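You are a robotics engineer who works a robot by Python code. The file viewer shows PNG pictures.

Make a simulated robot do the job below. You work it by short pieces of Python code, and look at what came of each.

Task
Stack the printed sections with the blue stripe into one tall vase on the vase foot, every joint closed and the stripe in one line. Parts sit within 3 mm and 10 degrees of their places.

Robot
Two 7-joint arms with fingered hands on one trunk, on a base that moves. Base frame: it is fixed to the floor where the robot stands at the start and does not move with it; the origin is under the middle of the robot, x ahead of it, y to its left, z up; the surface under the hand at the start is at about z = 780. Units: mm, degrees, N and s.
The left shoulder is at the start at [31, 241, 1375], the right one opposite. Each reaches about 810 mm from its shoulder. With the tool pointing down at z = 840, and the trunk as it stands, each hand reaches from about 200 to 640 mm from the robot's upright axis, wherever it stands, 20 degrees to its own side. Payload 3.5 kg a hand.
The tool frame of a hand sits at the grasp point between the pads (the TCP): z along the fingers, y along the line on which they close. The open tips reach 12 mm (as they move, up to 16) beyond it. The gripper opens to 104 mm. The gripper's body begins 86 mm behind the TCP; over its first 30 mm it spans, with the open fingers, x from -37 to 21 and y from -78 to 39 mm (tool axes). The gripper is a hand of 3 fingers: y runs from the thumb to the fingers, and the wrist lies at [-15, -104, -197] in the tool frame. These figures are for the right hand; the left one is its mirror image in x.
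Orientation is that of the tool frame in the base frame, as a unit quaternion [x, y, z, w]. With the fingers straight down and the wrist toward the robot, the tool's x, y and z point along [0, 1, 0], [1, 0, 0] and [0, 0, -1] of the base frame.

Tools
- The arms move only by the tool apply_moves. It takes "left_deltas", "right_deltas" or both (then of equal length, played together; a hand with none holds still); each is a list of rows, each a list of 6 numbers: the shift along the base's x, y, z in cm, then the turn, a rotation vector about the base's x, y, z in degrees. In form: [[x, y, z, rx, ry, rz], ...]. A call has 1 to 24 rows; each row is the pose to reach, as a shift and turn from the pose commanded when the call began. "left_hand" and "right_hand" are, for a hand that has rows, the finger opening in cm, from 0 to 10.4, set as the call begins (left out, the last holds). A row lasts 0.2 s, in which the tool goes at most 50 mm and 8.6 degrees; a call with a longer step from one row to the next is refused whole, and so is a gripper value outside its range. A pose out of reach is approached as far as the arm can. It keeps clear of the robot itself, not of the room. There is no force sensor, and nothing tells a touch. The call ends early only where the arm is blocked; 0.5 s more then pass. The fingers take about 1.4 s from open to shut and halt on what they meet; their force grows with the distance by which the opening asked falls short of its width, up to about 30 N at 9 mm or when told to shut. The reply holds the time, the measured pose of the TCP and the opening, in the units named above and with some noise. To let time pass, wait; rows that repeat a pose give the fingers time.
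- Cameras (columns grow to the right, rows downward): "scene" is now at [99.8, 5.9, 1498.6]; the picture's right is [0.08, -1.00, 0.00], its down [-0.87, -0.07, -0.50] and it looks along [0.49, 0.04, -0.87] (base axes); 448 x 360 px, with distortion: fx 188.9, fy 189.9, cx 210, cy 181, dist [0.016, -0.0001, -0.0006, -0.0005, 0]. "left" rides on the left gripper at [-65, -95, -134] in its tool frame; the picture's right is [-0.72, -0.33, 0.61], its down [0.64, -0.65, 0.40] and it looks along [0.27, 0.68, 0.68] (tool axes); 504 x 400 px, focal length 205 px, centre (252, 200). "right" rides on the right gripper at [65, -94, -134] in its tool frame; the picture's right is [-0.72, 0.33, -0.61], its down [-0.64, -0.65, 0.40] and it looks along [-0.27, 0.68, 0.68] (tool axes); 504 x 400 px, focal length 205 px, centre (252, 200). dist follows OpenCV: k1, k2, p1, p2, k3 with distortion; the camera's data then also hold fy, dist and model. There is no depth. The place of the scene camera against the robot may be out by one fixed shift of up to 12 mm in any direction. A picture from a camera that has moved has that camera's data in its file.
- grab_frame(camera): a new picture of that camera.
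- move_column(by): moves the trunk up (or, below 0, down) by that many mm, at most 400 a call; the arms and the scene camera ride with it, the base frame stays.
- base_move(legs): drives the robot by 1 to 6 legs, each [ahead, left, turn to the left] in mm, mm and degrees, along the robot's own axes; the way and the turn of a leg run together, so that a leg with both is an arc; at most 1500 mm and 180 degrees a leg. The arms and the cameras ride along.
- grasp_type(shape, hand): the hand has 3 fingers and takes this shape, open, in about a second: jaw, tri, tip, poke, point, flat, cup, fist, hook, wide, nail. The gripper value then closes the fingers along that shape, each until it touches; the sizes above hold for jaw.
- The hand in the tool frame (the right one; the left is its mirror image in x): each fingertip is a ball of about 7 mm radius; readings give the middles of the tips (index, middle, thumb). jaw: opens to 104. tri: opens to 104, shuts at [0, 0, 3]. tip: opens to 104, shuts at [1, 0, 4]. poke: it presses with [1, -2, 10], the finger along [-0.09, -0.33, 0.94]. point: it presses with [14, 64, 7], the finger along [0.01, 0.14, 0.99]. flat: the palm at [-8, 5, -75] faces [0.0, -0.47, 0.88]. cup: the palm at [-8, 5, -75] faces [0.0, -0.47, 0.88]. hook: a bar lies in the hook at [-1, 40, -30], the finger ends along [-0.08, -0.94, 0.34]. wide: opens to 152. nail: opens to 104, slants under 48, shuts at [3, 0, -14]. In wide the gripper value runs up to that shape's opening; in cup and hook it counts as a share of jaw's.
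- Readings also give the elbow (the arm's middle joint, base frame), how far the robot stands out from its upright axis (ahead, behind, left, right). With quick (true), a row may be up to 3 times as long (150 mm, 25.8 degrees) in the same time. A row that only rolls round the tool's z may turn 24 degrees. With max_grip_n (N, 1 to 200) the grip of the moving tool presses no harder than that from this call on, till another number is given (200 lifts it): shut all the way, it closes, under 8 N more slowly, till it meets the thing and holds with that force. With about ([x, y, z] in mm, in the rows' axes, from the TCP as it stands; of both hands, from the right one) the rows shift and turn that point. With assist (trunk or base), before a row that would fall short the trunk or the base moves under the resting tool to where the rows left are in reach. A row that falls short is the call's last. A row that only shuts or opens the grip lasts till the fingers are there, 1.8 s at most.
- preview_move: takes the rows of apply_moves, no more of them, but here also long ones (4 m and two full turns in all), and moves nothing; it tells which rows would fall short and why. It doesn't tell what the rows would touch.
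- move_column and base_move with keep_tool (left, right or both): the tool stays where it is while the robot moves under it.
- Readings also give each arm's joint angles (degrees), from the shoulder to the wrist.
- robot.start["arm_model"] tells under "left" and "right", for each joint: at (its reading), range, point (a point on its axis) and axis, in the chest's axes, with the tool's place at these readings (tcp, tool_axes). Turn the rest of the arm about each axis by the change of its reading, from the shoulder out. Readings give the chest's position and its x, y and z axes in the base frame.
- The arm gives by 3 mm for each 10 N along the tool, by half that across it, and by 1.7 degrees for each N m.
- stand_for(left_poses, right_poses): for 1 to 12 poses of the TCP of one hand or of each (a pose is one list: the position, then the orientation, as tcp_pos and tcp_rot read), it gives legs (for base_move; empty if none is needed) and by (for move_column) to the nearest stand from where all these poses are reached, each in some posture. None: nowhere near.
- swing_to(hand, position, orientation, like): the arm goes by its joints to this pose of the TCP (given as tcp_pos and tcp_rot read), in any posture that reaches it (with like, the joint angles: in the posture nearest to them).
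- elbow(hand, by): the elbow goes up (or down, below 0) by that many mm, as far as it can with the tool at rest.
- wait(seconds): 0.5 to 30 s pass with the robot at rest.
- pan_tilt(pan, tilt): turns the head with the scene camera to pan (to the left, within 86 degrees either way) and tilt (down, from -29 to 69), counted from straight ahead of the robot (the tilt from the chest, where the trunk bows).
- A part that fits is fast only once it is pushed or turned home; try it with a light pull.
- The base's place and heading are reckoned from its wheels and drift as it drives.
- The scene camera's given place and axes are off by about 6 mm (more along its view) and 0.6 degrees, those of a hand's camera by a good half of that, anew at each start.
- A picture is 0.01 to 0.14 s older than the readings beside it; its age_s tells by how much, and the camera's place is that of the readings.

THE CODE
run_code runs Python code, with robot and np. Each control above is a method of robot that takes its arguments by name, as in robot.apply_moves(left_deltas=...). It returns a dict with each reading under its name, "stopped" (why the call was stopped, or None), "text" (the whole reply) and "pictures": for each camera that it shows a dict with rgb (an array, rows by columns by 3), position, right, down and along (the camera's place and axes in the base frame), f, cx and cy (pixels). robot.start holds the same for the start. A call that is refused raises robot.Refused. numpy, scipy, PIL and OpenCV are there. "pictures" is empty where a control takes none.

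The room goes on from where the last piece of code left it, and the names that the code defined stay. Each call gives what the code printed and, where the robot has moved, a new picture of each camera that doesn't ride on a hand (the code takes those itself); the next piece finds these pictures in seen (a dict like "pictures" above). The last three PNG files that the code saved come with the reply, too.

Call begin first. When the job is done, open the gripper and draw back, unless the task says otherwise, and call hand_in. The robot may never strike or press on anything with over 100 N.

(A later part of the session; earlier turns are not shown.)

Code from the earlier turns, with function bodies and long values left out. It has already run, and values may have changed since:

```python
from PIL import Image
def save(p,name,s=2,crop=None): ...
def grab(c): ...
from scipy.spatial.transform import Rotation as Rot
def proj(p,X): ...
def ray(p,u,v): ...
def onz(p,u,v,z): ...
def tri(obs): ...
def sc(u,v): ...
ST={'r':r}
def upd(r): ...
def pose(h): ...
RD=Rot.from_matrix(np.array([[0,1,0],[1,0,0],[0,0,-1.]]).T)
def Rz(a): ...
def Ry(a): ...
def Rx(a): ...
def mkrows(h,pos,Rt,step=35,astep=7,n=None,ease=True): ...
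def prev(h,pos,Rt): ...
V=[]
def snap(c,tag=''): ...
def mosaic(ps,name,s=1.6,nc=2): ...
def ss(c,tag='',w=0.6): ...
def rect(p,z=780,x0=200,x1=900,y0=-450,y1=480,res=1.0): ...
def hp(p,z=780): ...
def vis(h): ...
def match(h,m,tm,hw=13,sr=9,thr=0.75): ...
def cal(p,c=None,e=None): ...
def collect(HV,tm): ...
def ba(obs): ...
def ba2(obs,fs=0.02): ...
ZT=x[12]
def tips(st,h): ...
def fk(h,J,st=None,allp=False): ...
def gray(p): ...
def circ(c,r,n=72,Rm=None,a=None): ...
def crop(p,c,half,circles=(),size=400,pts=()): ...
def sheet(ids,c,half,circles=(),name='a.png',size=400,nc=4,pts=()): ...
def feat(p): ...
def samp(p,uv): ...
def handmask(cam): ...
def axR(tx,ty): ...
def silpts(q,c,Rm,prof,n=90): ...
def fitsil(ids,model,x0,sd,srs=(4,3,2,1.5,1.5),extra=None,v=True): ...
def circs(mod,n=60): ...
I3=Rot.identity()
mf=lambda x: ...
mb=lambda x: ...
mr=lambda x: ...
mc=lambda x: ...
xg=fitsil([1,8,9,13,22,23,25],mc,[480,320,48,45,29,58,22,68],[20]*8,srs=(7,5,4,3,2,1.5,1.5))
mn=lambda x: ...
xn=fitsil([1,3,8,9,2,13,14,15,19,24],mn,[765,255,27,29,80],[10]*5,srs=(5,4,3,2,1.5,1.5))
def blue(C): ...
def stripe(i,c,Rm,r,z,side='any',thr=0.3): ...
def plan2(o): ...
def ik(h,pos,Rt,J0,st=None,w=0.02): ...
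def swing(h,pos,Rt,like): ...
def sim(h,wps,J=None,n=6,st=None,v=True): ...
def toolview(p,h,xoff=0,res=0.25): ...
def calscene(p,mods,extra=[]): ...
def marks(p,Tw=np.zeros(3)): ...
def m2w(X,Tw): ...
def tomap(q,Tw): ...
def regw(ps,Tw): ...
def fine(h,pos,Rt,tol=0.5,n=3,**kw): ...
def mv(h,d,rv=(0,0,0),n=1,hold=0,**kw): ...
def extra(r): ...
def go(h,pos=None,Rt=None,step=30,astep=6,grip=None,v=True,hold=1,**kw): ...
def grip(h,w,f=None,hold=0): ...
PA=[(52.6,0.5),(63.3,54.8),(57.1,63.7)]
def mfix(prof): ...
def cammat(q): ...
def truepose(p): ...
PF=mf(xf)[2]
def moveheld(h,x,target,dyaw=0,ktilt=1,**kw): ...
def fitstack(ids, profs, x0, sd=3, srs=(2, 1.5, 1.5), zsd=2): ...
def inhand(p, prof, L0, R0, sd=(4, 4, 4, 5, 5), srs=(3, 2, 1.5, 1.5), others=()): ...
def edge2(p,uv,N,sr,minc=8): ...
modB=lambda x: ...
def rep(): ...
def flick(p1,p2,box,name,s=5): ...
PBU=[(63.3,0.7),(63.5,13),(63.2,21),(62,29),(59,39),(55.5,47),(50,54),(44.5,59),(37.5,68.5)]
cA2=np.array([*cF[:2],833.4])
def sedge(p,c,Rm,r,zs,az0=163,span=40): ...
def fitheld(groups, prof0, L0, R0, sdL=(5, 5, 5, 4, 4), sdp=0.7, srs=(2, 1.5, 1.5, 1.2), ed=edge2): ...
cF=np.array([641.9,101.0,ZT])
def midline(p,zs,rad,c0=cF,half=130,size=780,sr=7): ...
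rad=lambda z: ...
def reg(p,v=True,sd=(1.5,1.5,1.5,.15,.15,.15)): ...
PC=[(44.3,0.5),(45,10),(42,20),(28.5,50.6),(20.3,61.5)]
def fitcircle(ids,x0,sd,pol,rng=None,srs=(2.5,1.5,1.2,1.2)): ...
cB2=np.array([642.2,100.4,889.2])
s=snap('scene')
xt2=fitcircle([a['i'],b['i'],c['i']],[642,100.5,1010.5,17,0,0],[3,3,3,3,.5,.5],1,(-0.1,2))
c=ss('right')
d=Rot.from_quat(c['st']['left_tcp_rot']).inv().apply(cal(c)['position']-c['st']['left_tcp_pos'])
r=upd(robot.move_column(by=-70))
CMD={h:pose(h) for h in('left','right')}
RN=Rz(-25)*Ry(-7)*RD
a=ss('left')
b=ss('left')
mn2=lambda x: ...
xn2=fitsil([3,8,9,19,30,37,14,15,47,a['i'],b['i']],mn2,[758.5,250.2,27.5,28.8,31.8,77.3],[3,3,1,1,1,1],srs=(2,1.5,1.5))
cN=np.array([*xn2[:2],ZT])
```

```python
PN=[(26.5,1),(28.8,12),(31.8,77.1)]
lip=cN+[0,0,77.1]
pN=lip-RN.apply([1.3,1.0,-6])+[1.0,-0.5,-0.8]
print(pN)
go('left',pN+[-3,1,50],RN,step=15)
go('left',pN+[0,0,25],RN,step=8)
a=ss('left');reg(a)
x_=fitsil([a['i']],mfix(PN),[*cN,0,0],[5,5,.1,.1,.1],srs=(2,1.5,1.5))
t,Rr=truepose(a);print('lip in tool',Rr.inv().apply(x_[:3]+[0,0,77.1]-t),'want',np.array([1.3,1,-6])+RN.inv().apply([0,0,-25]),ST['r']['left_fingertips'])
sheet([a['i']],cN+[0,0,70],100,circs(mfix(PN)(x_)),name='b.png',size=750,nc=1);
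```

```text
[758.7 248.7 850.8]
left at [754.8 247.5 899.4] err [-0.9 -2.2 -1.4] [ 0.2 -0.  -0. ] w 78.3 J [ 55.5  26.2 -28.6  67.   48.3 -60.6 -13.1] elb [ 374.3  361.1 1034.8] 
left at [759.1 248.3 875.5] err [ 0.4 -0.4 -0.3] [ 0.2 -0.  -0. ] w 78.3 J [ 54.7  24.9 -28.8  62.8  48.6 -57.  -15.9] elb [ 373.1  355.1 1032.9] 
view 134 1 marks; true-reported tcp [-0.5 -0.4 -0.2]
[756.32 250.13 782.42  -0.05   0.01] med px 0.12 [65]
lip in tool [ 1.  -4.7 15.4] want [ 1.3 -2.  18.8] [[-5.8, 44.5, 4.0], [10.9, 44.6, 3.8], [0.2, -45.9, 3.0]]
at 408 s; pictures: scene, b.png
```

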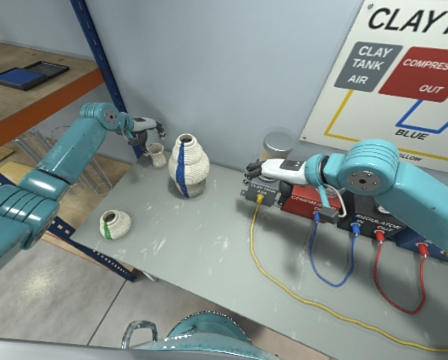

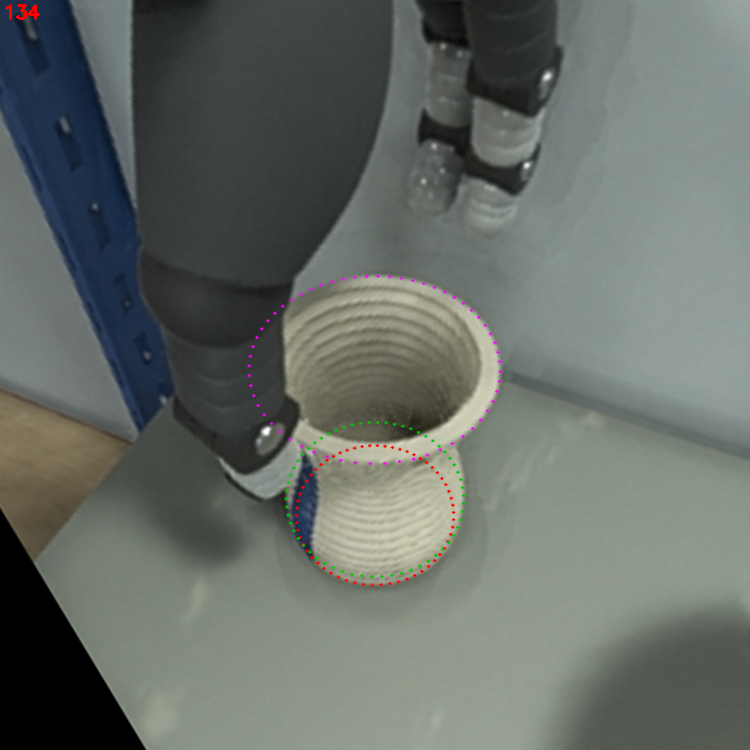

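```python
pN=pN+Rz(-25).apply([-2,0,0])+[0,0,0.7]
go('left',pN+[0,0,24],RN,step=3);go('left',pN,RN,step=4)
a=ss('left');reg(a)
grip('left',0,9,hold=4);upd(robot.wait(seconds=0.6));rep()
b=snap('left')
if 45<ST['r']['left_gripper_width']<68:go('left',pN+[0,0,15],RN,step=3)
c=ss('left');rep()
mosaic([crop(p,cN+[0,0,60+dz],85,circs(mfix(PN)(np.r_[cN+[0,0,dz],0,0]))[::2],600)[0] for p,dz in((a,0),(b,0),(c,15))],'a.png',1,3)
```

```text
left at [756.  251.8 874.6] err [-0.9  2.3 -0.9] [ 0.3 -0.2 -0. ] w 78.3 J [ 54.2  25.3 -28.7  63.7  48.5 -57.2 -15.5] elb [ 370.1  356.1 1031.5] 
left at [755.6 250.9 851.4] err [-1.3  1.4 -0.1] [ 0.2 -0.  -0. ] w 78.3 J [ 53.1  24.2 -28.8  60.5  48.9 -54.  -17.8] elb [ 369.   353.  1027.6] 
view 135 1 marks; true-reported tcp [-1.3  0.9 -0.6]
left w 52.4 [[-6.1, 30.9, 3.9], [10.5, 31.0, 4.4], [-0.2, -37.8, 2.8]] [755.7 251.  850.9] 
L [755.8 249.4 850.6] 52.4 [[-6.1, 30.9, 3.9], [10.5, 31.0, 4.4], [-0.2, -37.8, 2.8]] | R [ 529.2 -111.7  939.7] 81.1 [[5.9, 47.0, 3.7], [-11.3, 46.5, 3.4], [0.3, -46.4, 3.0]]
left at [755.5 250.9 865.9] err [-1.4  1.4 -0.6] [ 0.4 -0.2 -0. ] w 52.4 J [ 53.8  24.8 -28.7  62.4  48.6 -56.  -16.5] elb [ 369.   353.2 1030.4] 
L [755.3 251.  865.6] 52.4 [[-6.1, 30.9, 3.9], [10.5, 31.0, 4.4], [-0.2, -37.8, 2.8]] | R [ 529.2 -111.7  939.7] 81.1 [[5.9, 47.0, 3.7], [-11.3, 46.5, 3.4], [0.3, -46.4, 3.0]]
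at 416 s; pictures: scene, a.png
```

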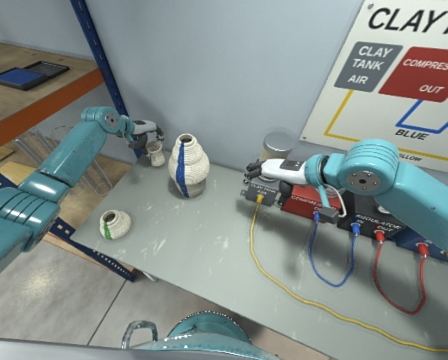

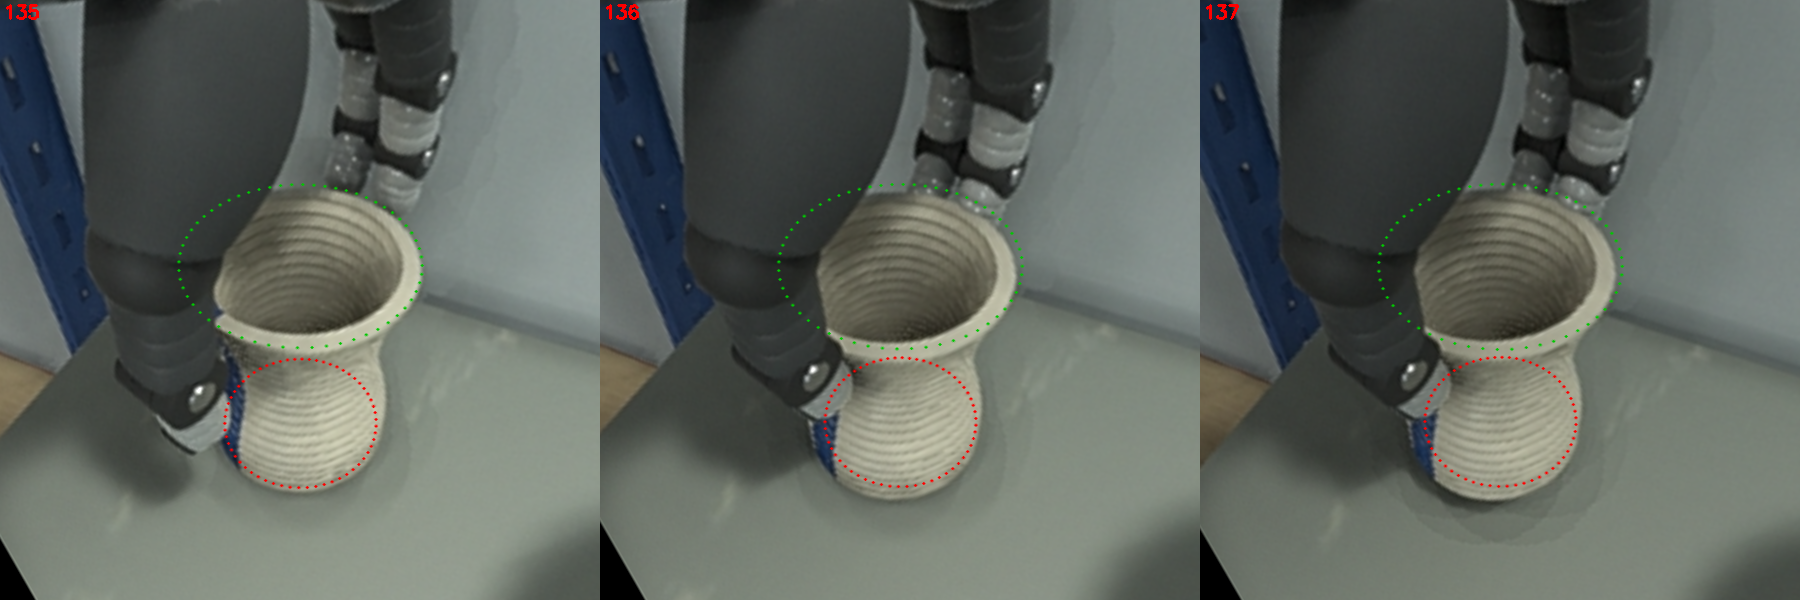

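```python
go('left',[700,262,900],RN,step=12)
go('left',[600,250,930],Rz(-10)*Ry(-7)*RD,step=20)
r=upd(robot.move_column(by=170));print(r['chest position'],r['trunk travel left (down, up)'],extra(r))
upd(robot.wait(seconds=0.5));CMD={h:pose(h) for h in('left','right')};rep()
RP=Rz(-25+163.2-130.4)*Ry(-7)*RD
sim('left',[([642,102,1110],RP),([642,102,1072],RP)])
go('right',[545,-75,1010],Rz(55)*Ry(-12)*RD)
go('left',[600,200,1112],Rz(0)*Ry(-7)*RD,step=15)
go('left',[643,103,1108],RP,step=15)
a=ss('left');c=snap('right');reg(a);reg(c);rep()
t,Rr=truepose(a);l0=t+Rr.apply([1.3,-3,-6])
xh=fitsil([a['i'],c['i']],mfix(PN),[l0[0],l0[1],l0[2]-77,0,0],[4,4,4,3,3],srs=(3,2,1.5,1.5))
sheet([a['i'],c['i']],cF+[0,0,265],90,circs(mfix(PN)(xh))+[circ(xt2[:3],xt2[3],30)],name='a.png',size=750,nc=2);
```

```text
left at [699.  264.9 899.8] err [-1.   2.9 -0.2] [ 0.4 -0.3  0.1] w 52.1 J [ 44.8  34.3 -25.2  85.7  48.5 -64.2  -6.4] elb [ 326.9  399.7 1012.4] 
left at [598.9 251.7 930. ] err [-1.1  1.7  0. ] [ 0.2  0.1 -0.1] w 52.9 J [ 29.7  40.1 -20.1 119.5  32.1 -79.3  25.1] elb [265.  426.5 995.6] 
[95.3, 0.1, 1375.3] [-470.0, 284.0] []
L [ 600.7  249.7 1098.8] 52.3 [[-6.1, 30.9, 3.9], [9.7, 31.0, 3.5], [0.4, -38.1, 3.1]] | R [ 528.7 -110.9 1109.5] 81.1 [[5.9, 47.0, 3.7], [-11.3, 46.5, 3.4], [0.3, -46.4, 3.0]]
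left [ 642.  102. 1110.] err 0.0 minj6 81 [ 43.8   9.4 -38.4  96.3   2.  -92.4  44.5] elb [ 332.9  271.9 1166.2] wr [ 513.4   99.6 1293. ]
left [ 642.  102. 1072.] err 0.0 minj6 87 [ 40.4  10.  -39.8  93.7   0.1 -86.9  46.2] elb [ 319.7  274.4 1153.6] wr [ 513.4   99.6 1255. ]
right at [ 544.9  -75.7 1008.8] err [-0.1 -0.7 -1.2] [-0.2  0.5  0.2] w 81.1 J [ 36.3  34.9 -51.9 101.5  54.4 -48.3  -8.6] elb [ 275.9 -395.4 1169.3] 
left at [ 599.6  199.8 1111.7] err [-0.4 -0.2 -0.3] [ 0.2 -0.1  0. ] w 52.3 J [ 34.1  27.4 -28.7 113.9  17.1 -89.5  35.2] elb [ 282.9  367.9 1155.6] 
left at [ 642.8  104.1 1107.9] err [-0.2  1.1 -0.1] [0.1 0.1 0.2] w 52.9 J [ 45.1  11.5 -41.1  96.3   4.2 -92.1  47.2] elb [ 336.9  281.7 1173.2] 
view 138 3 marks; true-reported tcp [ 1.   0.8 -0.5]
view 139 11 marks; true-reported tcp [ 1.2 -0.3  1.1]
L [ 642.7  104.2 1108.1] 52.5 [[-6.0, 30.7, 5.3], [10.9, 31.4, 4.5], [0.9, -37.9, 3.1]] | R [ 544.8  -75.9 1009.3] 81.1 [[5.9, 47.0, 3.7], [-11.3, 46.5, 3.4], [0.3, -46.4, 3.0]]
[ 639.07  104.2  1037.76   -1.54    1.66] med px 0.26 [54, 78]
at 429 s; pictures: scene, a.png
```

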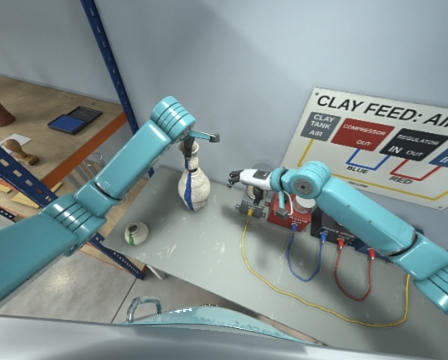

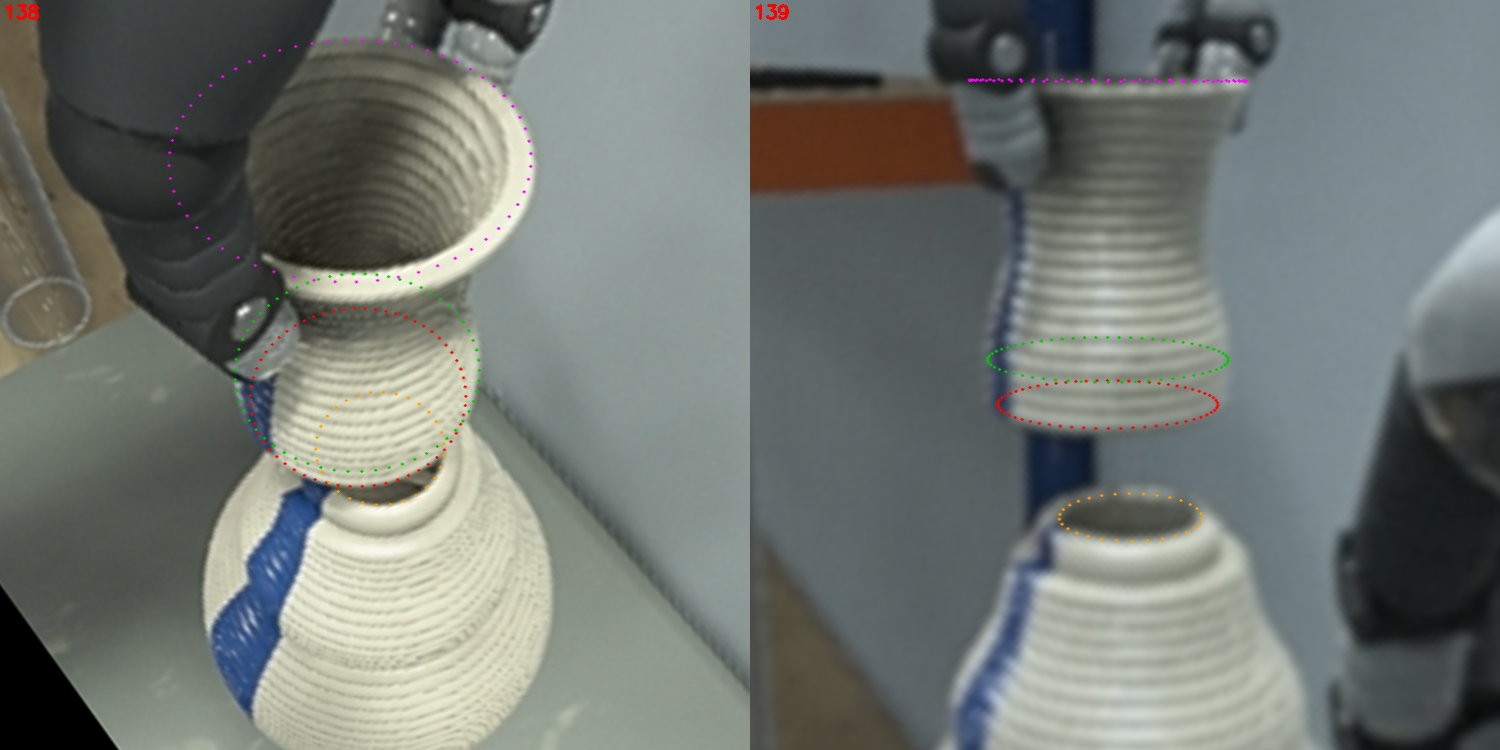

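```python
mN=lambda x:(np.array(x[:3]),axR(x[3],x[4]),[(x[5],0.5),(x[6],12),(x[7],x[8]-2.5),(x[7]-0.7,x[8])])
xN=fitsil([a['i'],c['i']],mN,[*xh[:2],xh[2]-1.2,-1,1,28.2,28.9,32,78],[3,3,3,2,2,.5,.5,.5,1],srs=(2,1.5,1.5))
PN2=mN(xN)[2]
moveheld('left',xN,[642.6,100.4,1015],ktilt=0.8,step=5)
a=ss('left');c=snap('right');reg(a);reg(c);rep()
xh=fitsil([a['i'],c['i']],mfix(PN2),[642.6,100.4,1015,0,0],[3,3,3,1.5,1.5],srs=(2,1.5,1.5))
print('N',sedge(a,xh[:3],axR(*xh[3:]),[28.3,28.6,28.8],[4,8,12]),'C',sedge(a,np.array([*xt2[:2],948.6]),I3,[44,41,38,33],[16,23,30,40]))
sheet([a['i'],c['i']],cF+[0,0,255],80,circs(mfix(PN2)(xh))[::3]+[circ(xt2[:3],xt2[3],30)],name='a.png',size=750,nc=2);
```

```text
[ 639.76  104.68 1038.29   -1.89    0.1    27.1    28.94   34.05   76.19] med px 0.19 [55, 76]
left at [ 645.6   97.5 1084.8] err [-0.1  0.6  0.1] [-0.   0.2  0.1] w 52.5 J [ 44.2  10.3 -43.   92.7   1.7 -89.3  47.9] elb [ 332.8  276.2 1169.2] 
view 140 2 marks; true-reported tcp [0.6 0.4 1.3]
view 141 12 marks; true-reported tcp [ 1.1 -0.4  1.1]
L [ 645.7   97.6 1084.5] 52.5 [[-6.0, 30.7, 5.3], [10.9, 31.4, 4.5], [0.1, -38.2, 2.9]] | R [ 544.8  -75.9 1009.3] 81.1 [[5.9, 47.0, 3.7], [-11.3, 46.5, 3.4], [0.3, -46.4, 3.0]]
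[ 643.5   100.65 1015.25   -0.48    0.07] med px 0.23 [56, 60]
N [135.0, 176.75, 'mid 155.9'] C [149.375, 176.125, 'mid 162.8']
at 431 s; pictures: scene, a.png
```

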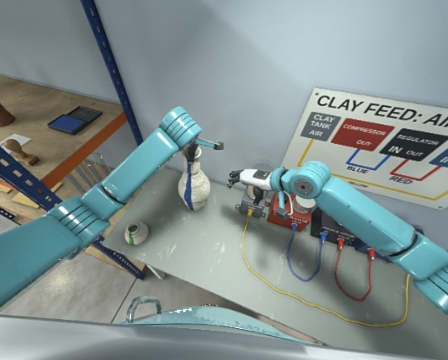

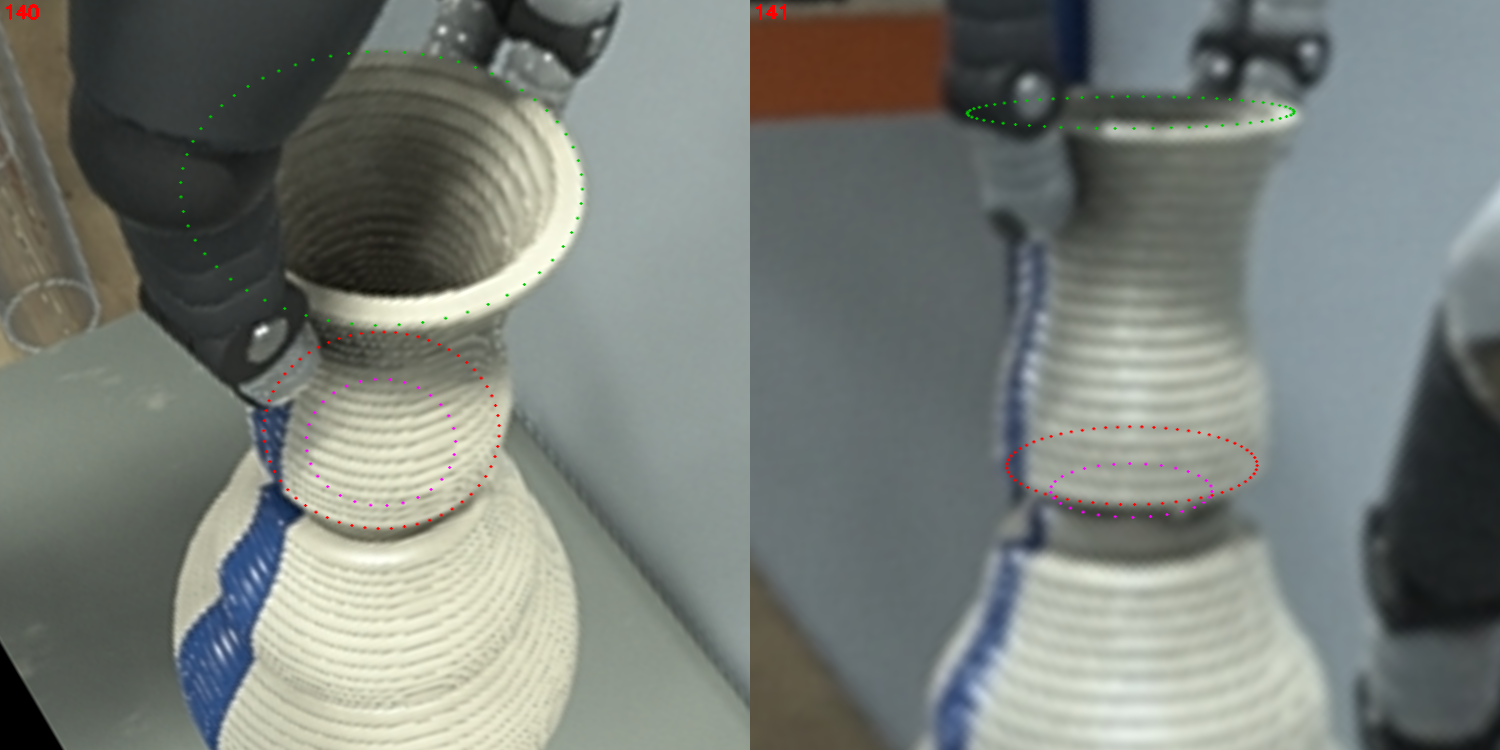

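```python
go('left',CMD['left'][0]+[-0.8,-0.3,-3],step=1.5)
go('left',CMD['left'][0]+[0,0,-8],step=2)
a0=ss('left');c0=snap('right');c0['e']=V[141]['e'];rep()
go('left',CMD['left'][0]+[0,0,-3],step=1)
a=ss('left');c=snap('right');c['e']=V[141]['e'];rep()
mosaic([crop(p,cF+[0,0,245],70,[],600)[0] for p in(c0,c,a)],'a.png',1,3)
```

```text
left at [ 643.1   97.3 1082.7] err [-1.8  0.7  1. ] [0.1 0.  0.1] w 52.2 J [ 44.4  11.1 -44.2  92.9   2.3 -89.   49.1] elb [ 335.9  278.1 1168.2] 
left at [ 644.3   97.2 1074.2] err [-0.6  0.6  0.5] [0.1 0.  0.1] w 51.8 J [ 43.6  11.2 -44.5  92.6   1.8 -88.   49.4] elb [ 332.2  278.1 1165.4] 
L [ 644.2   97.1 1074.1] 51.8 [[-6.0, 30.7, 5.3], [10.9, 31.4, 4.4], [0.4, -37.9, 2.9]] | R [ 544.8  -75.3 1009.4] 81.1 [[5.9, 47.0, 3.7], [-11.3, 46.5, 3.4], [0.3, -46.4, 3.0]]
left at [ 642.7   96.4 1070.6] err [-2.2 -0.2 -0.1] [0.1 0.  0.1] w 51.9 J [ 43.3  11.2 -44.6  92.2   1.6 -87.4  49.5] elb [ 329.4  279.9 1162.7] 
L [ 642.7   96.4 1070.5] 51.5 [[-6.0, 30.7, 5.3], [10.9, 31.4, 4.4], [0.4, -37.9, 2.9]] | R [ 544.8  -75.3 1009.4] 81.1 [[5.9, 47.0, 3.7], [-11.3, 46.5, 3.4], [0.3, -46.4, 3.0]]
at 436 s; pictures: scene, a.png
```

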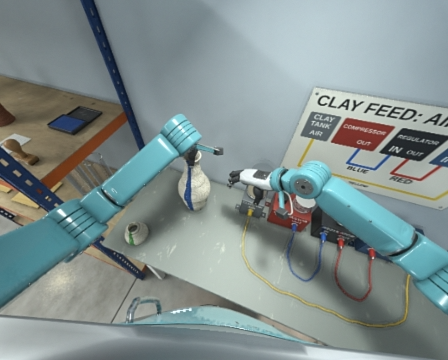

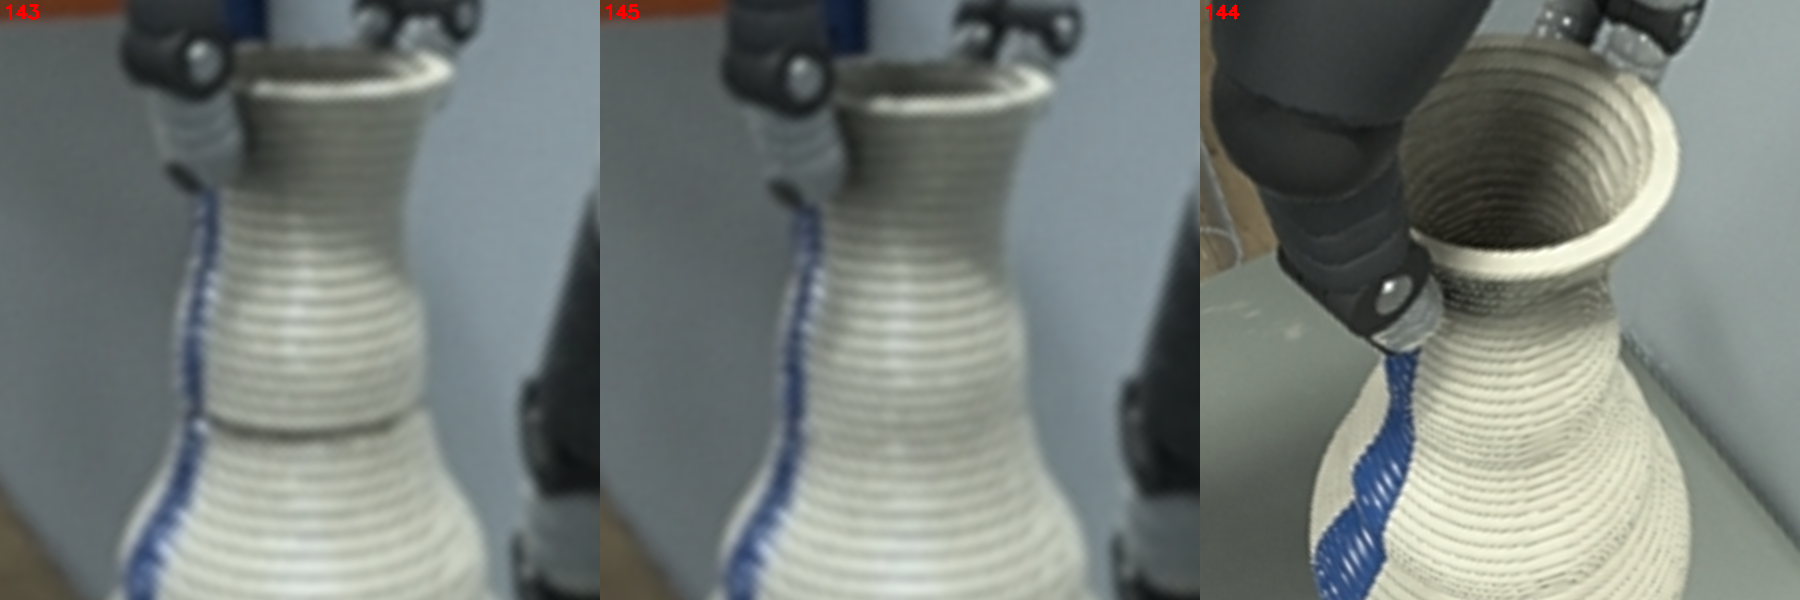

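```python
grip('left',0,3,hold=2);grip('left',66);grip('left',96)
go('left',CMD['left'][0]+[0,0,45],step=8)
go('left',[540,200,1110],Rz(-15)*Ry(-7)*RD,step=20)
go('left',[500,230,960],Rz(-25)*Ry(-12)*RD,step=25)
go('right',[500,-90,940],Rz(50)*Ry(-12)*RD)
a=ss('left');c=snap('right');reg(a);reg(c)
mosaic([crop(p,cF+[0,0,150],175,[],800)[0] for p in(a,c)],'a.png',1,2)
```

```text
left w 52.4 [[-6.0, 30.7, 5.3], [11.1, 30.9, 4.9], [-0.3, -39.4, 4.1]] [ 642.8   96.5 1070.7] 
left w 66.4 [[-6.2, 40.1, 3.7], [11.4, 39.0, 4.4], [0.5, -42.4, 2.1]] [ 642.6   96.3 1070.9] 
left w 96.2 [[-5.7, 55.4, 3.8], [11.1, 54.8, 3.8], [-0.1, -56.0, 3.1]] [ 642.6   96.4 1070.8] 
left at [ 644.8   97.8 1117. ] err [-0.1  1.2  1.3] [0.1 0.2 0.1] w 96.2 J [ 47.3  10.3 -42.4  94.9   3.8 -93.7  47. ] elb [ 345.2  276.2 1180.4] 
left at [ 538.9  199.9 1109.9] err [-1.1 -0.1 -0.1] [ 0.1 -0.   0.2] w 96.2 J [ 27.2  40.4 -28.1 126.3  31.1 -82.1  30.8] elb [ 241.1  425.7 1170.3] 
left at [499.1 233.  960.5] err [-0.9  3.   0.5] [ 0.1 -0.1  0.1] w 96.2 J [  2.2  48.4 -28.4 114.6  27.2 -40.1  18.8] elb [ 141.6  455.2 1166.3] 
right at [499.  -91.7 940.2] err [-1.  -1.7  0.2] [-0.2 -0.1 -0.1] w 81.1 J [ 22.4  37.2 -51.2 103.9  40.7 -39.   -2.5] elb [ 220.  -405.4 1144.9] 
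view 146 9 marks; true-reported tcp [-2.   0.4  0.9]
view 147 13 marks; true-reported tcp [ 1.2 -0.1  0.5]
at 448 s; pictures: scene, a.png
```

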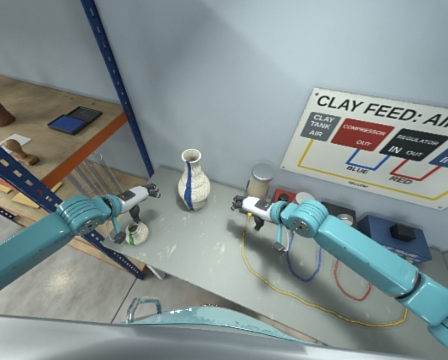

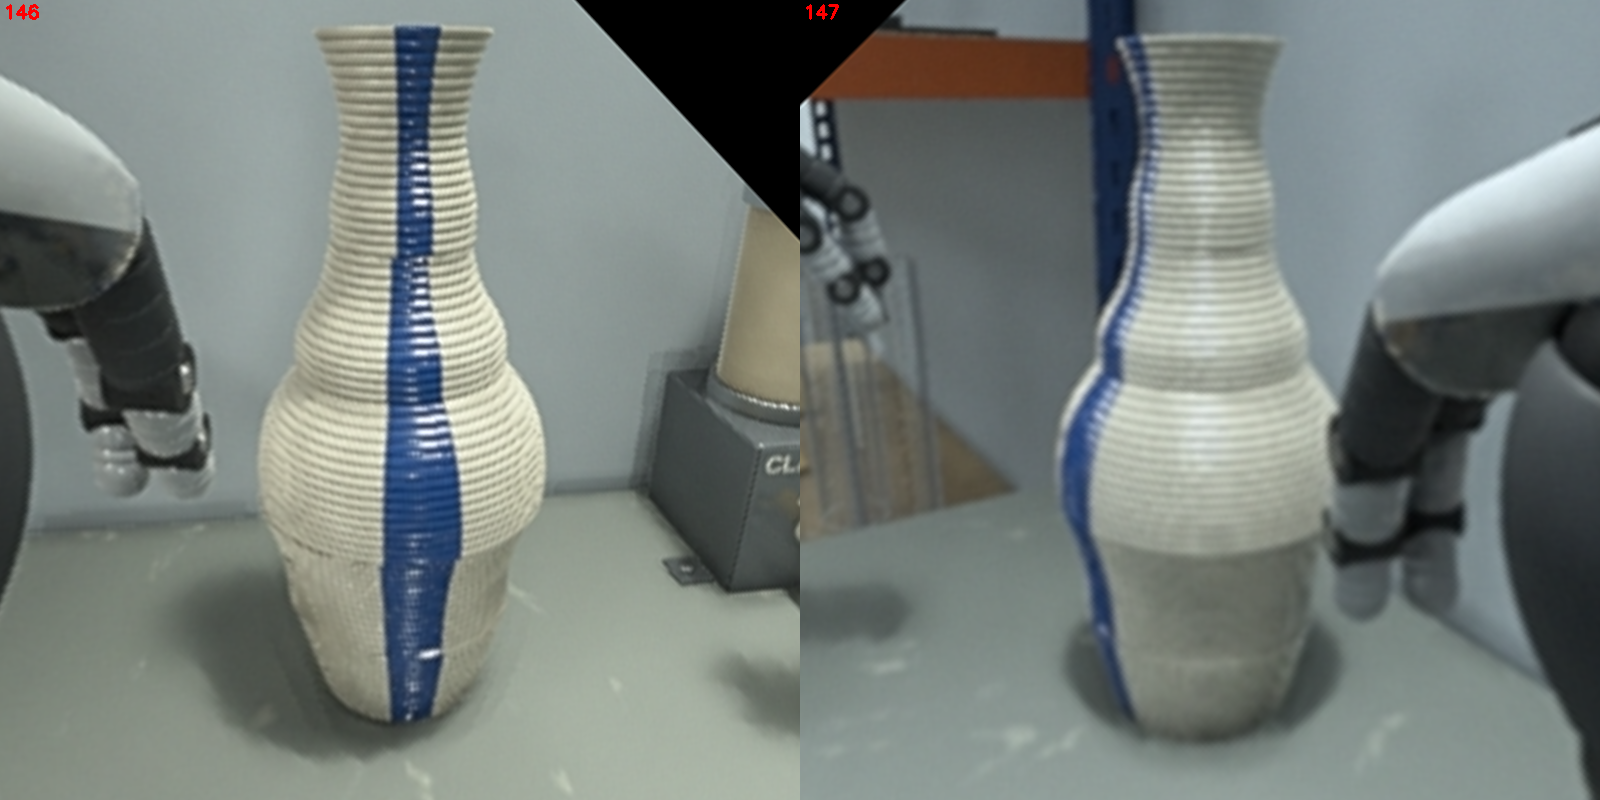

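```python
ids=[146,147]
go('left',[560,270,1020],Rz(-45)*RD);go('right',[470,-110,1040],Rz(45)*RD)
for h in('left','right'):
    p=ss(h);reg(p);ids.append(p['i'])
go('left',[450,190,1050],Rz(-15)*RD);go('right',[430,-200,1050],Rz(25)*RD)
for h in('left','right'):
    p=ss(h);reg(p);ids.append(p['i'])
gl,gr=ids[-2:]
xNf=fitsil(ids,mfix([(28.2,0.5),(28.9,12),(33,74.5),(32,77)]),[642.4,99.7,1000.5,0,0],[3,3,3,1,1],srs=(2,1.5,1.5))
xs=fitstack(ids,[PF,PA,PBU,PC,[(28.2,0.5),(28.9,12),(33,74.5),(32,77)]],[cF,cA2,cB2,[642.7,100.2,948.8],[642.4,99.7,1000.5]],zsd=1)
print('offsets from foot axis',np.linalg.norm(xs[:,:2]-cF[:2],axis=1))
for i in (146,gl):
    p=V[i]
    print('F',sedge(p,cF,I3,[46,48,50],[25,32,40]),'A',sedge(p,xs[1],I3,[54,56,58],[20,28,35]),'B',sedge(p,xs[2],I3,[63,63,62],[10,20,29]),'C',sedge(p,xs[3],I3,[44,41,38],[16,23,30]),'N',sedge(p,xs[4],I3,[28.4,28.8,28],[5,12,20]))
print('green before',xg[:2]);fitsil([gl,gr],mfix(mc(xg)[2]),[*xg[:2],ZT,0,0],[5,5,.1,.1,.1],srs=(2,1.5))
mosaic([crop(V[i],cF+[0,0,150],175,[],800)[0] for i in (ids[2],gl)],'a.png',1,2)
mosaic([V[gl],V[gr]],'b.png',1.6)
```

```text
left at [ 558.8  271.1 1021.2] err [-1.2  1.1  1.2] [ 0.   0.3 -0.2] w 96.2 J [ 35.1  52.9 -41.1  96.6  71.4 -56.7 -19.3] elb [ 243.4  472.4 1225.7] 
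right at [ 468.5 -107.4 1040. ] err [-1.5  2.6  0. ] [ 0.1 -0.1 -0.2] w 81.3 J [ 30.4  39.2 -46.9 123.7  40.7 -72.3  14.8] elb [ 249.7 -416.1 1167.4] 
view 148 11 marks; true-reported tcp [ 0.1  0.3 -0.1]
view 149 13 marks; true-reported tcp [ 1.2 -0.3 -0.9]
left at [ 449.4  192.1 1051.8] err [-0.6  2.1  1.8] [-0.1 -0.2  0.1] w 96.2 J [ 20.1  50.7 -40.1 136.8  26.2 -79.7  45.1] elb [ 199.5  460.1 1185.9] 
right at [ 428.9 -198.5 1049.2] err [-1.1  1.5 -0.8] [-0.2 -0.   0.1] w 81.3 J [ 15.   55.4 -35.6 138.4  32.9 -72.3  34.8] elb [ 180.2 -479.7 1201.6] 
view 150 14 marks; true-reported tcp [ 0.5 -0.6 -0.4]
view 151 13 marks; true-reported tcp [1.7 0.  0.7]
[ 642.3   100.78 1000.16    0.61    0.87] med px 0.59 [60, 50, 73, 53, 78, 33]
0 [644.7 102.4 780.6] +- [0.2 0.1 0.1] 235
1 [643.6  98.5 834.1] +- [0.3 0.2 0.7] 48
2 [641.9 100.4 888.2] +- [0.1 0.1 0.2] 182
3 [642.3 100.9 948.8] +- [0.2 0.1 0.3] 69
4 [642.1  99.9 999.6] +- [0.1 0.1 0. ] 304
offsets from foot axis [3.2 3.  0.6 0.5 1.1]
F [150.0, 176.5, 'mid 163.2'] A [147.25, 174.5, 'mid 160.9'] B [149.75, 177.0, 'mid 163.4'] C [150.0, 176.5, 'mid 163.2'] N [151.75, 177.75, 'mid 164.8']
F [150.0, 176.75, 'mid 163.4'] A [146.0, 173.75, 'mid 159.9'] B [150.0, 177.0, 'mid 163.5'] C [150.25, 176.5, 'mid 163.4'] N [152.0, 178.5, 'mid 165.2']
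green before [478.6 317. ]
[479.06 317.26 780.61  -0.01   0.02] med px 0.30 [50, 57]
at 456 s; pictures: scene, a.png, b.png
```

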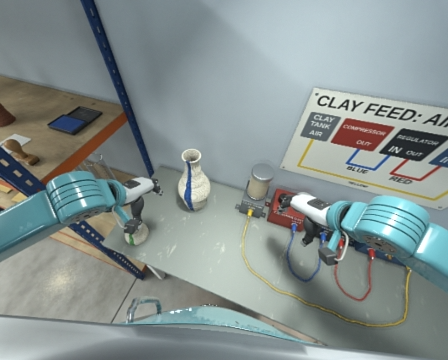

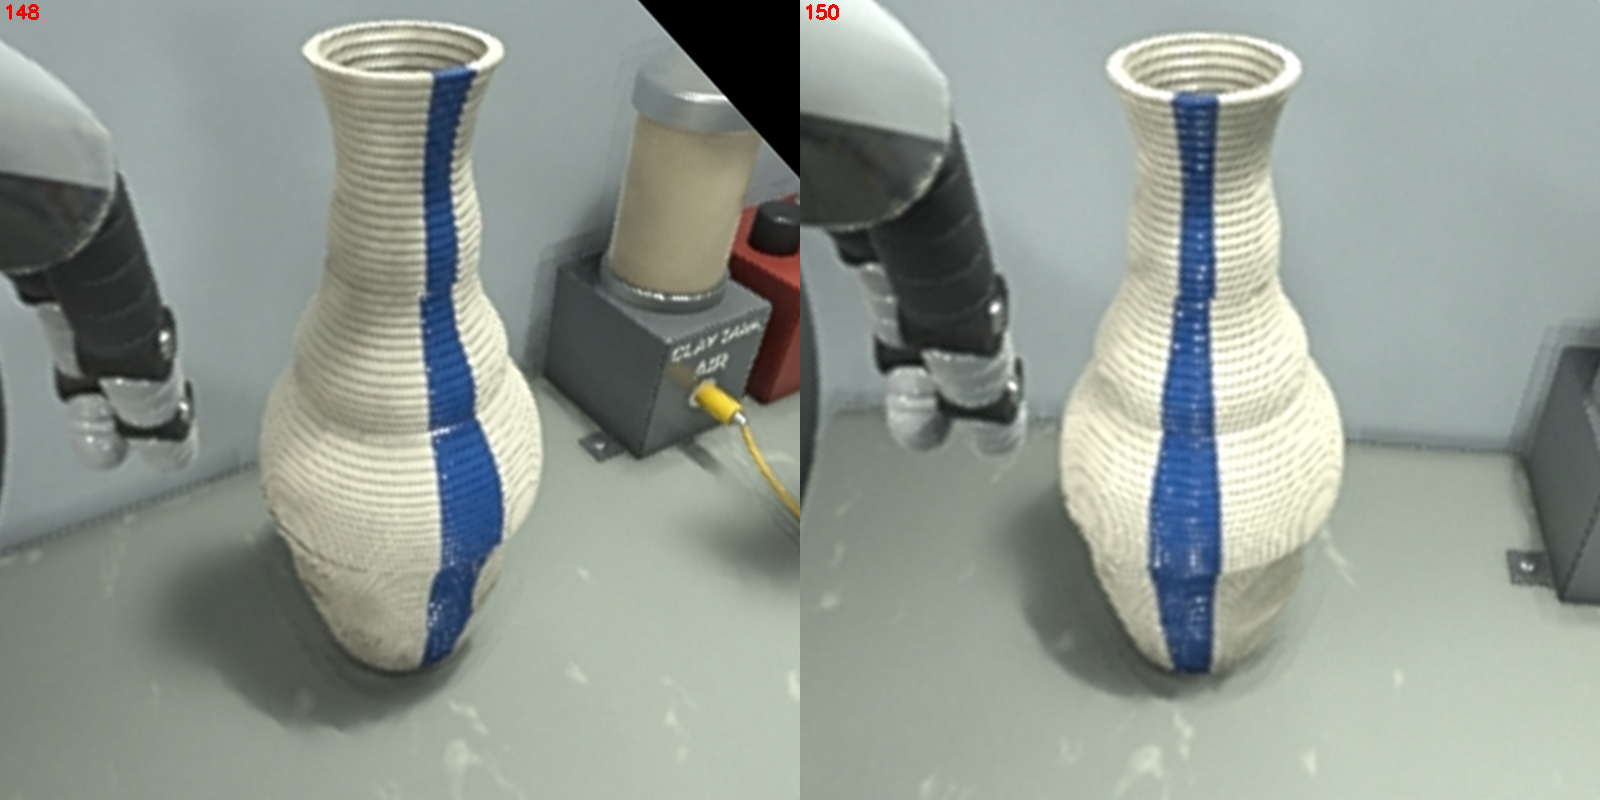

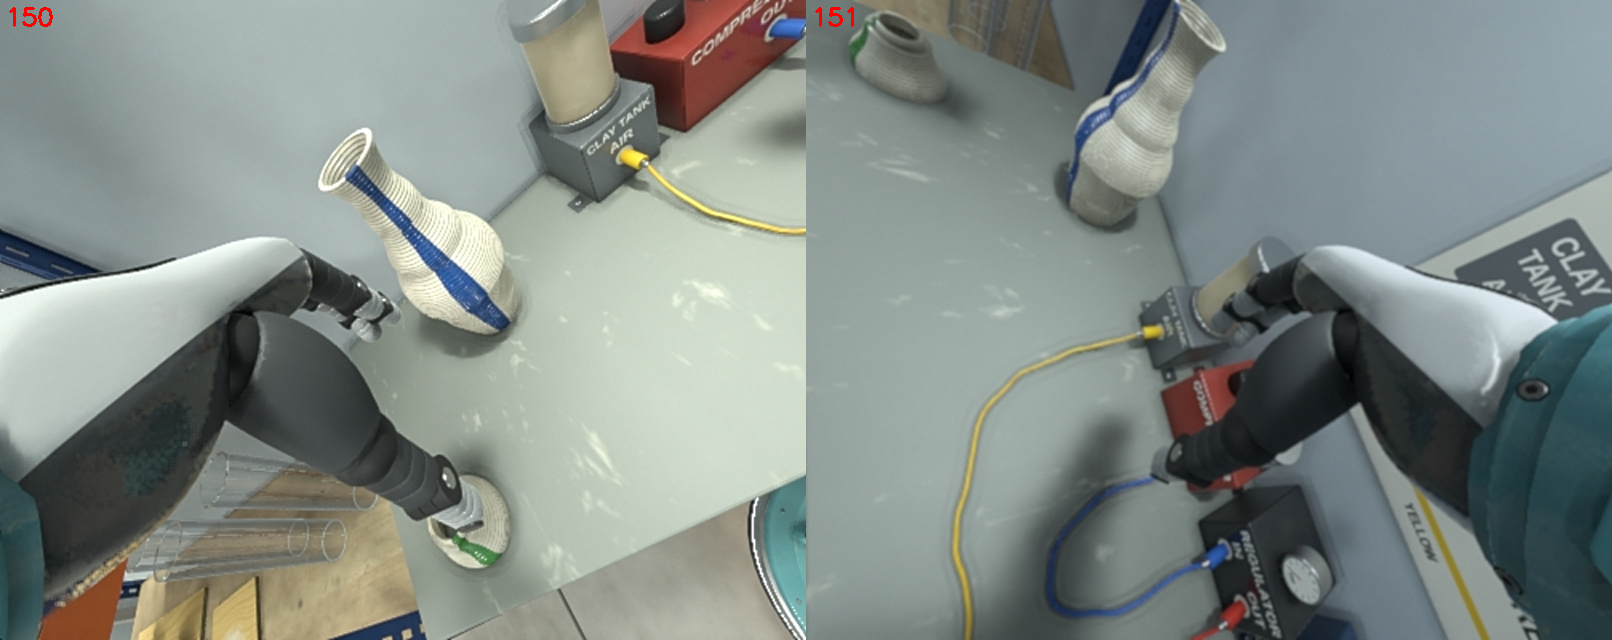

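```python
def edgept(i,z,r,az,c=cF):
    p=V[i];q=cal(p);a_=np.arange(az-9,az+9,0.1);X=circ([0,0,z],r,a=np.radians(a_))+c
    C=np.mean([samp(p,proj(q,X+[0,0,dz]))[:,0] for dz in(-2,-1,0,1,2)],0);g=np.abs(np.gradient(np.convolve(C,np.ones(9)/9,'same')));g[:8]=0;g[-8:]=0
    w=np.clip(g-0.7*g.max(),0,None);return (w[:,None]*X).sum(0)/w.sum(),q['position']
def tri_edge(ids,z,r,az):
    A=[];b=[]
    for i in ids:
        X,o=edgept(i,z,r,az);d=(X-o)[:2];n=np.array([-d[1],d[0]])/np.linalg.norm(d);A.append(n);b.append(n@X[:2])
    A=np.array(A);b=np.array(b);P_=np.linalg.lstsq(A,b,rcond=None)[0]-cF[:2]
    return 'r %.1f az %.1f res %.2f'%(np.linalg.norm(P_),np.degrees(np.arctan2(P_[1],P_[0]))%360,np.abs(A@(P_+cF[:2])-b).max())
print('foot at start',tri_edge([3,7,8,19,20,15,16,14],30,47.3,176.5))
print('foot now     ',tri_edge([104,113,146,105,147],30,47.3,176.5))
for nm,z,r in(('foot top',46,51.5),('ring bottom',59,53),('ring top',101,62),('wide bottom',114,63.3)):
    print(nm,tri_edge([104,146,105,147,113,103],z,r,176))
sheet([146,147,104,105],cF+[0,0,60],85,[circ(cF+[0,0,.5],39.1,36),circ(cF+[0,0,51.5],52.5,36),circ(cF+[0,0,107.5],63.3,36)],name='a.png',size=750,nc=2);
```

```text
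foot at start r 47.9 az 177.1 res 0.26
foot now      r 47.5 az 176.7 res 0.70
foot top r 51.1 az 176.6 res 0.91
ring bottom r 51.7 az 176.2 res 0.32
ring top r 58.5 az 176.2 res 0.84
wide bottom r 63.7 az 177.7 res 0.37
at 456 s; pictures: a.png
```

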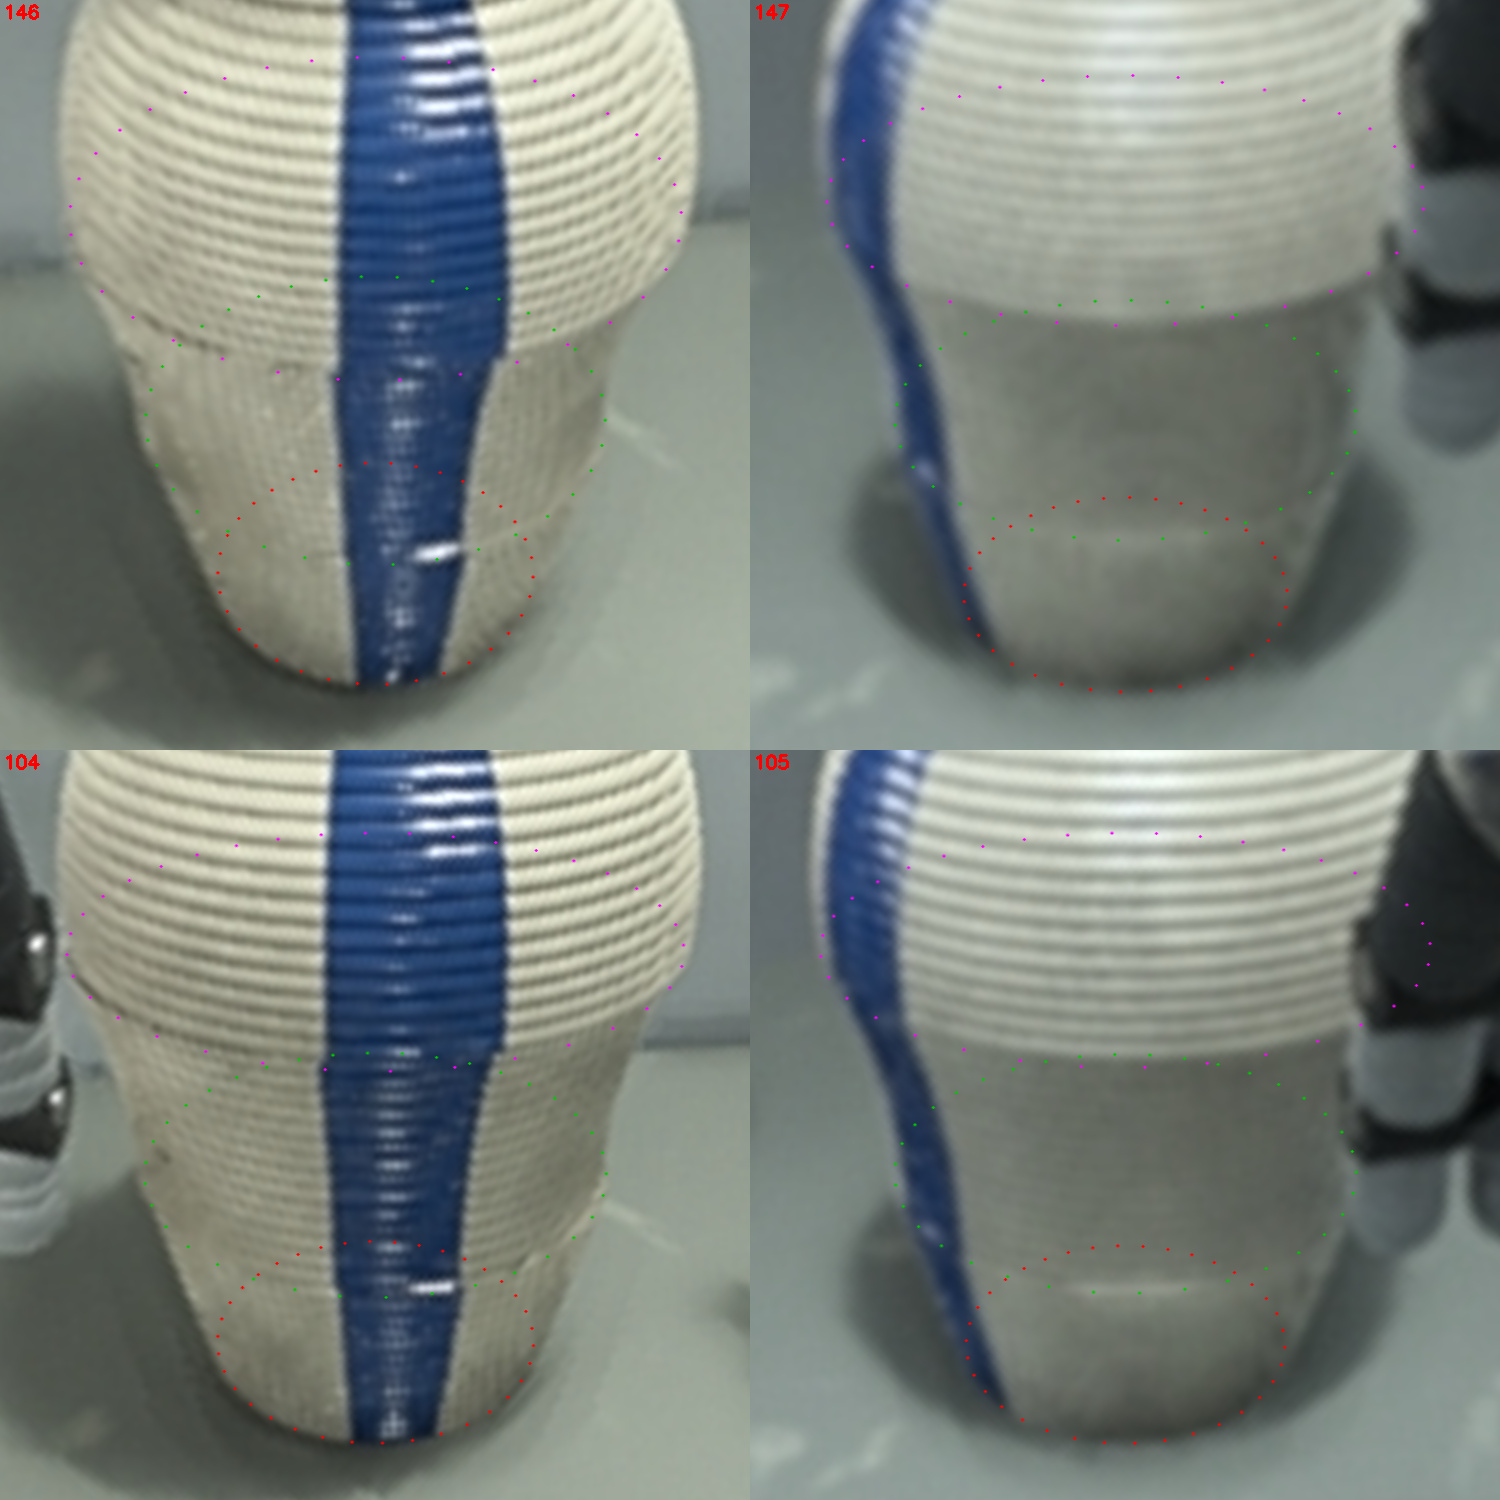

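```python
go('left',[430,230,1100],Rz(-10)*RD,grip=104,max_grip_n=200)
go('right',[420,-200,1100],Rz(20)*RD,grip=104,max_grip_n=200)
upd(robot.wait(seconds=3))
a=snap('left');s=snap('scene');save(a,'a.png',2);save(s,'b.png',4,(80,110,448,330))
```

```text
left at [ 433.1  224.6 1091.4] err [ 3.1 -5.4 -8.6] [-0.3  0.  -0.9] w 98.0 J [ 20.6  59.1 -33.6 144.   34.3 -83.1  50.7] elb [ 191.   491.6 1224.4] ['left hand out of reach, approached as far as the arm can: row 3 (row 3: joint 4 at its end (1 is at the shoulder); short by 12.0 mm and 1.0 degrees)']
Traceback (most recent call last):
  File "code87", line 2, in <module>
    go('left',[430,230,1100],Rz(-10)*RD,grip=104,max_grip_n=200)
    ~~^^^^^^^^^^^^^^^^^^^^^^^^^^^^^^^^^^^^^^^^^^^^^^^^^^^^^^^^^^
  File "code27", line 24, in go
    if bad:raise RuntimeError('move fell short')
           ^^^^^^^^^^^^^^^^^^^^^^^^^^^^^^^^^^^^^
RuntimeError: move fell short
at 457 s; pictures: scene
```

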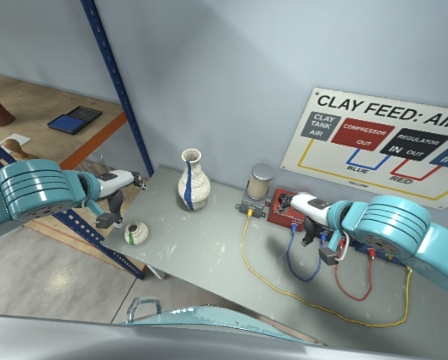

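```python
grip('right',104,200)
upd(robot.wait(seconds=3));rep()
a=snap('left');s=snap('scene');save(a,'a.png',2);save(s,'b.png',4,(80,110,448,330))
```

```text
right w 101.1 [[5.7, 56.8, 2.4], [-10.8, 59.4, 3.4], [0.1, -59.0, 1.4]] [ 428.6 -198.5 1049.2] 
L [ 433.3  224.3 1091.1] 98.0 [[-6.1, 57.2, 3.4], [11.0, 58.4, 3.5], [-0.5, -60.2, 1.9]] | R [ 428.6 -198.5 1049.2] 101.1 [[5.7, 56.8, 2.4], [-10.8, 59.4, 3.4], [0.1, -59.0, 1.4]]
at 464 s; pictures: scene, a.png, b.png
```

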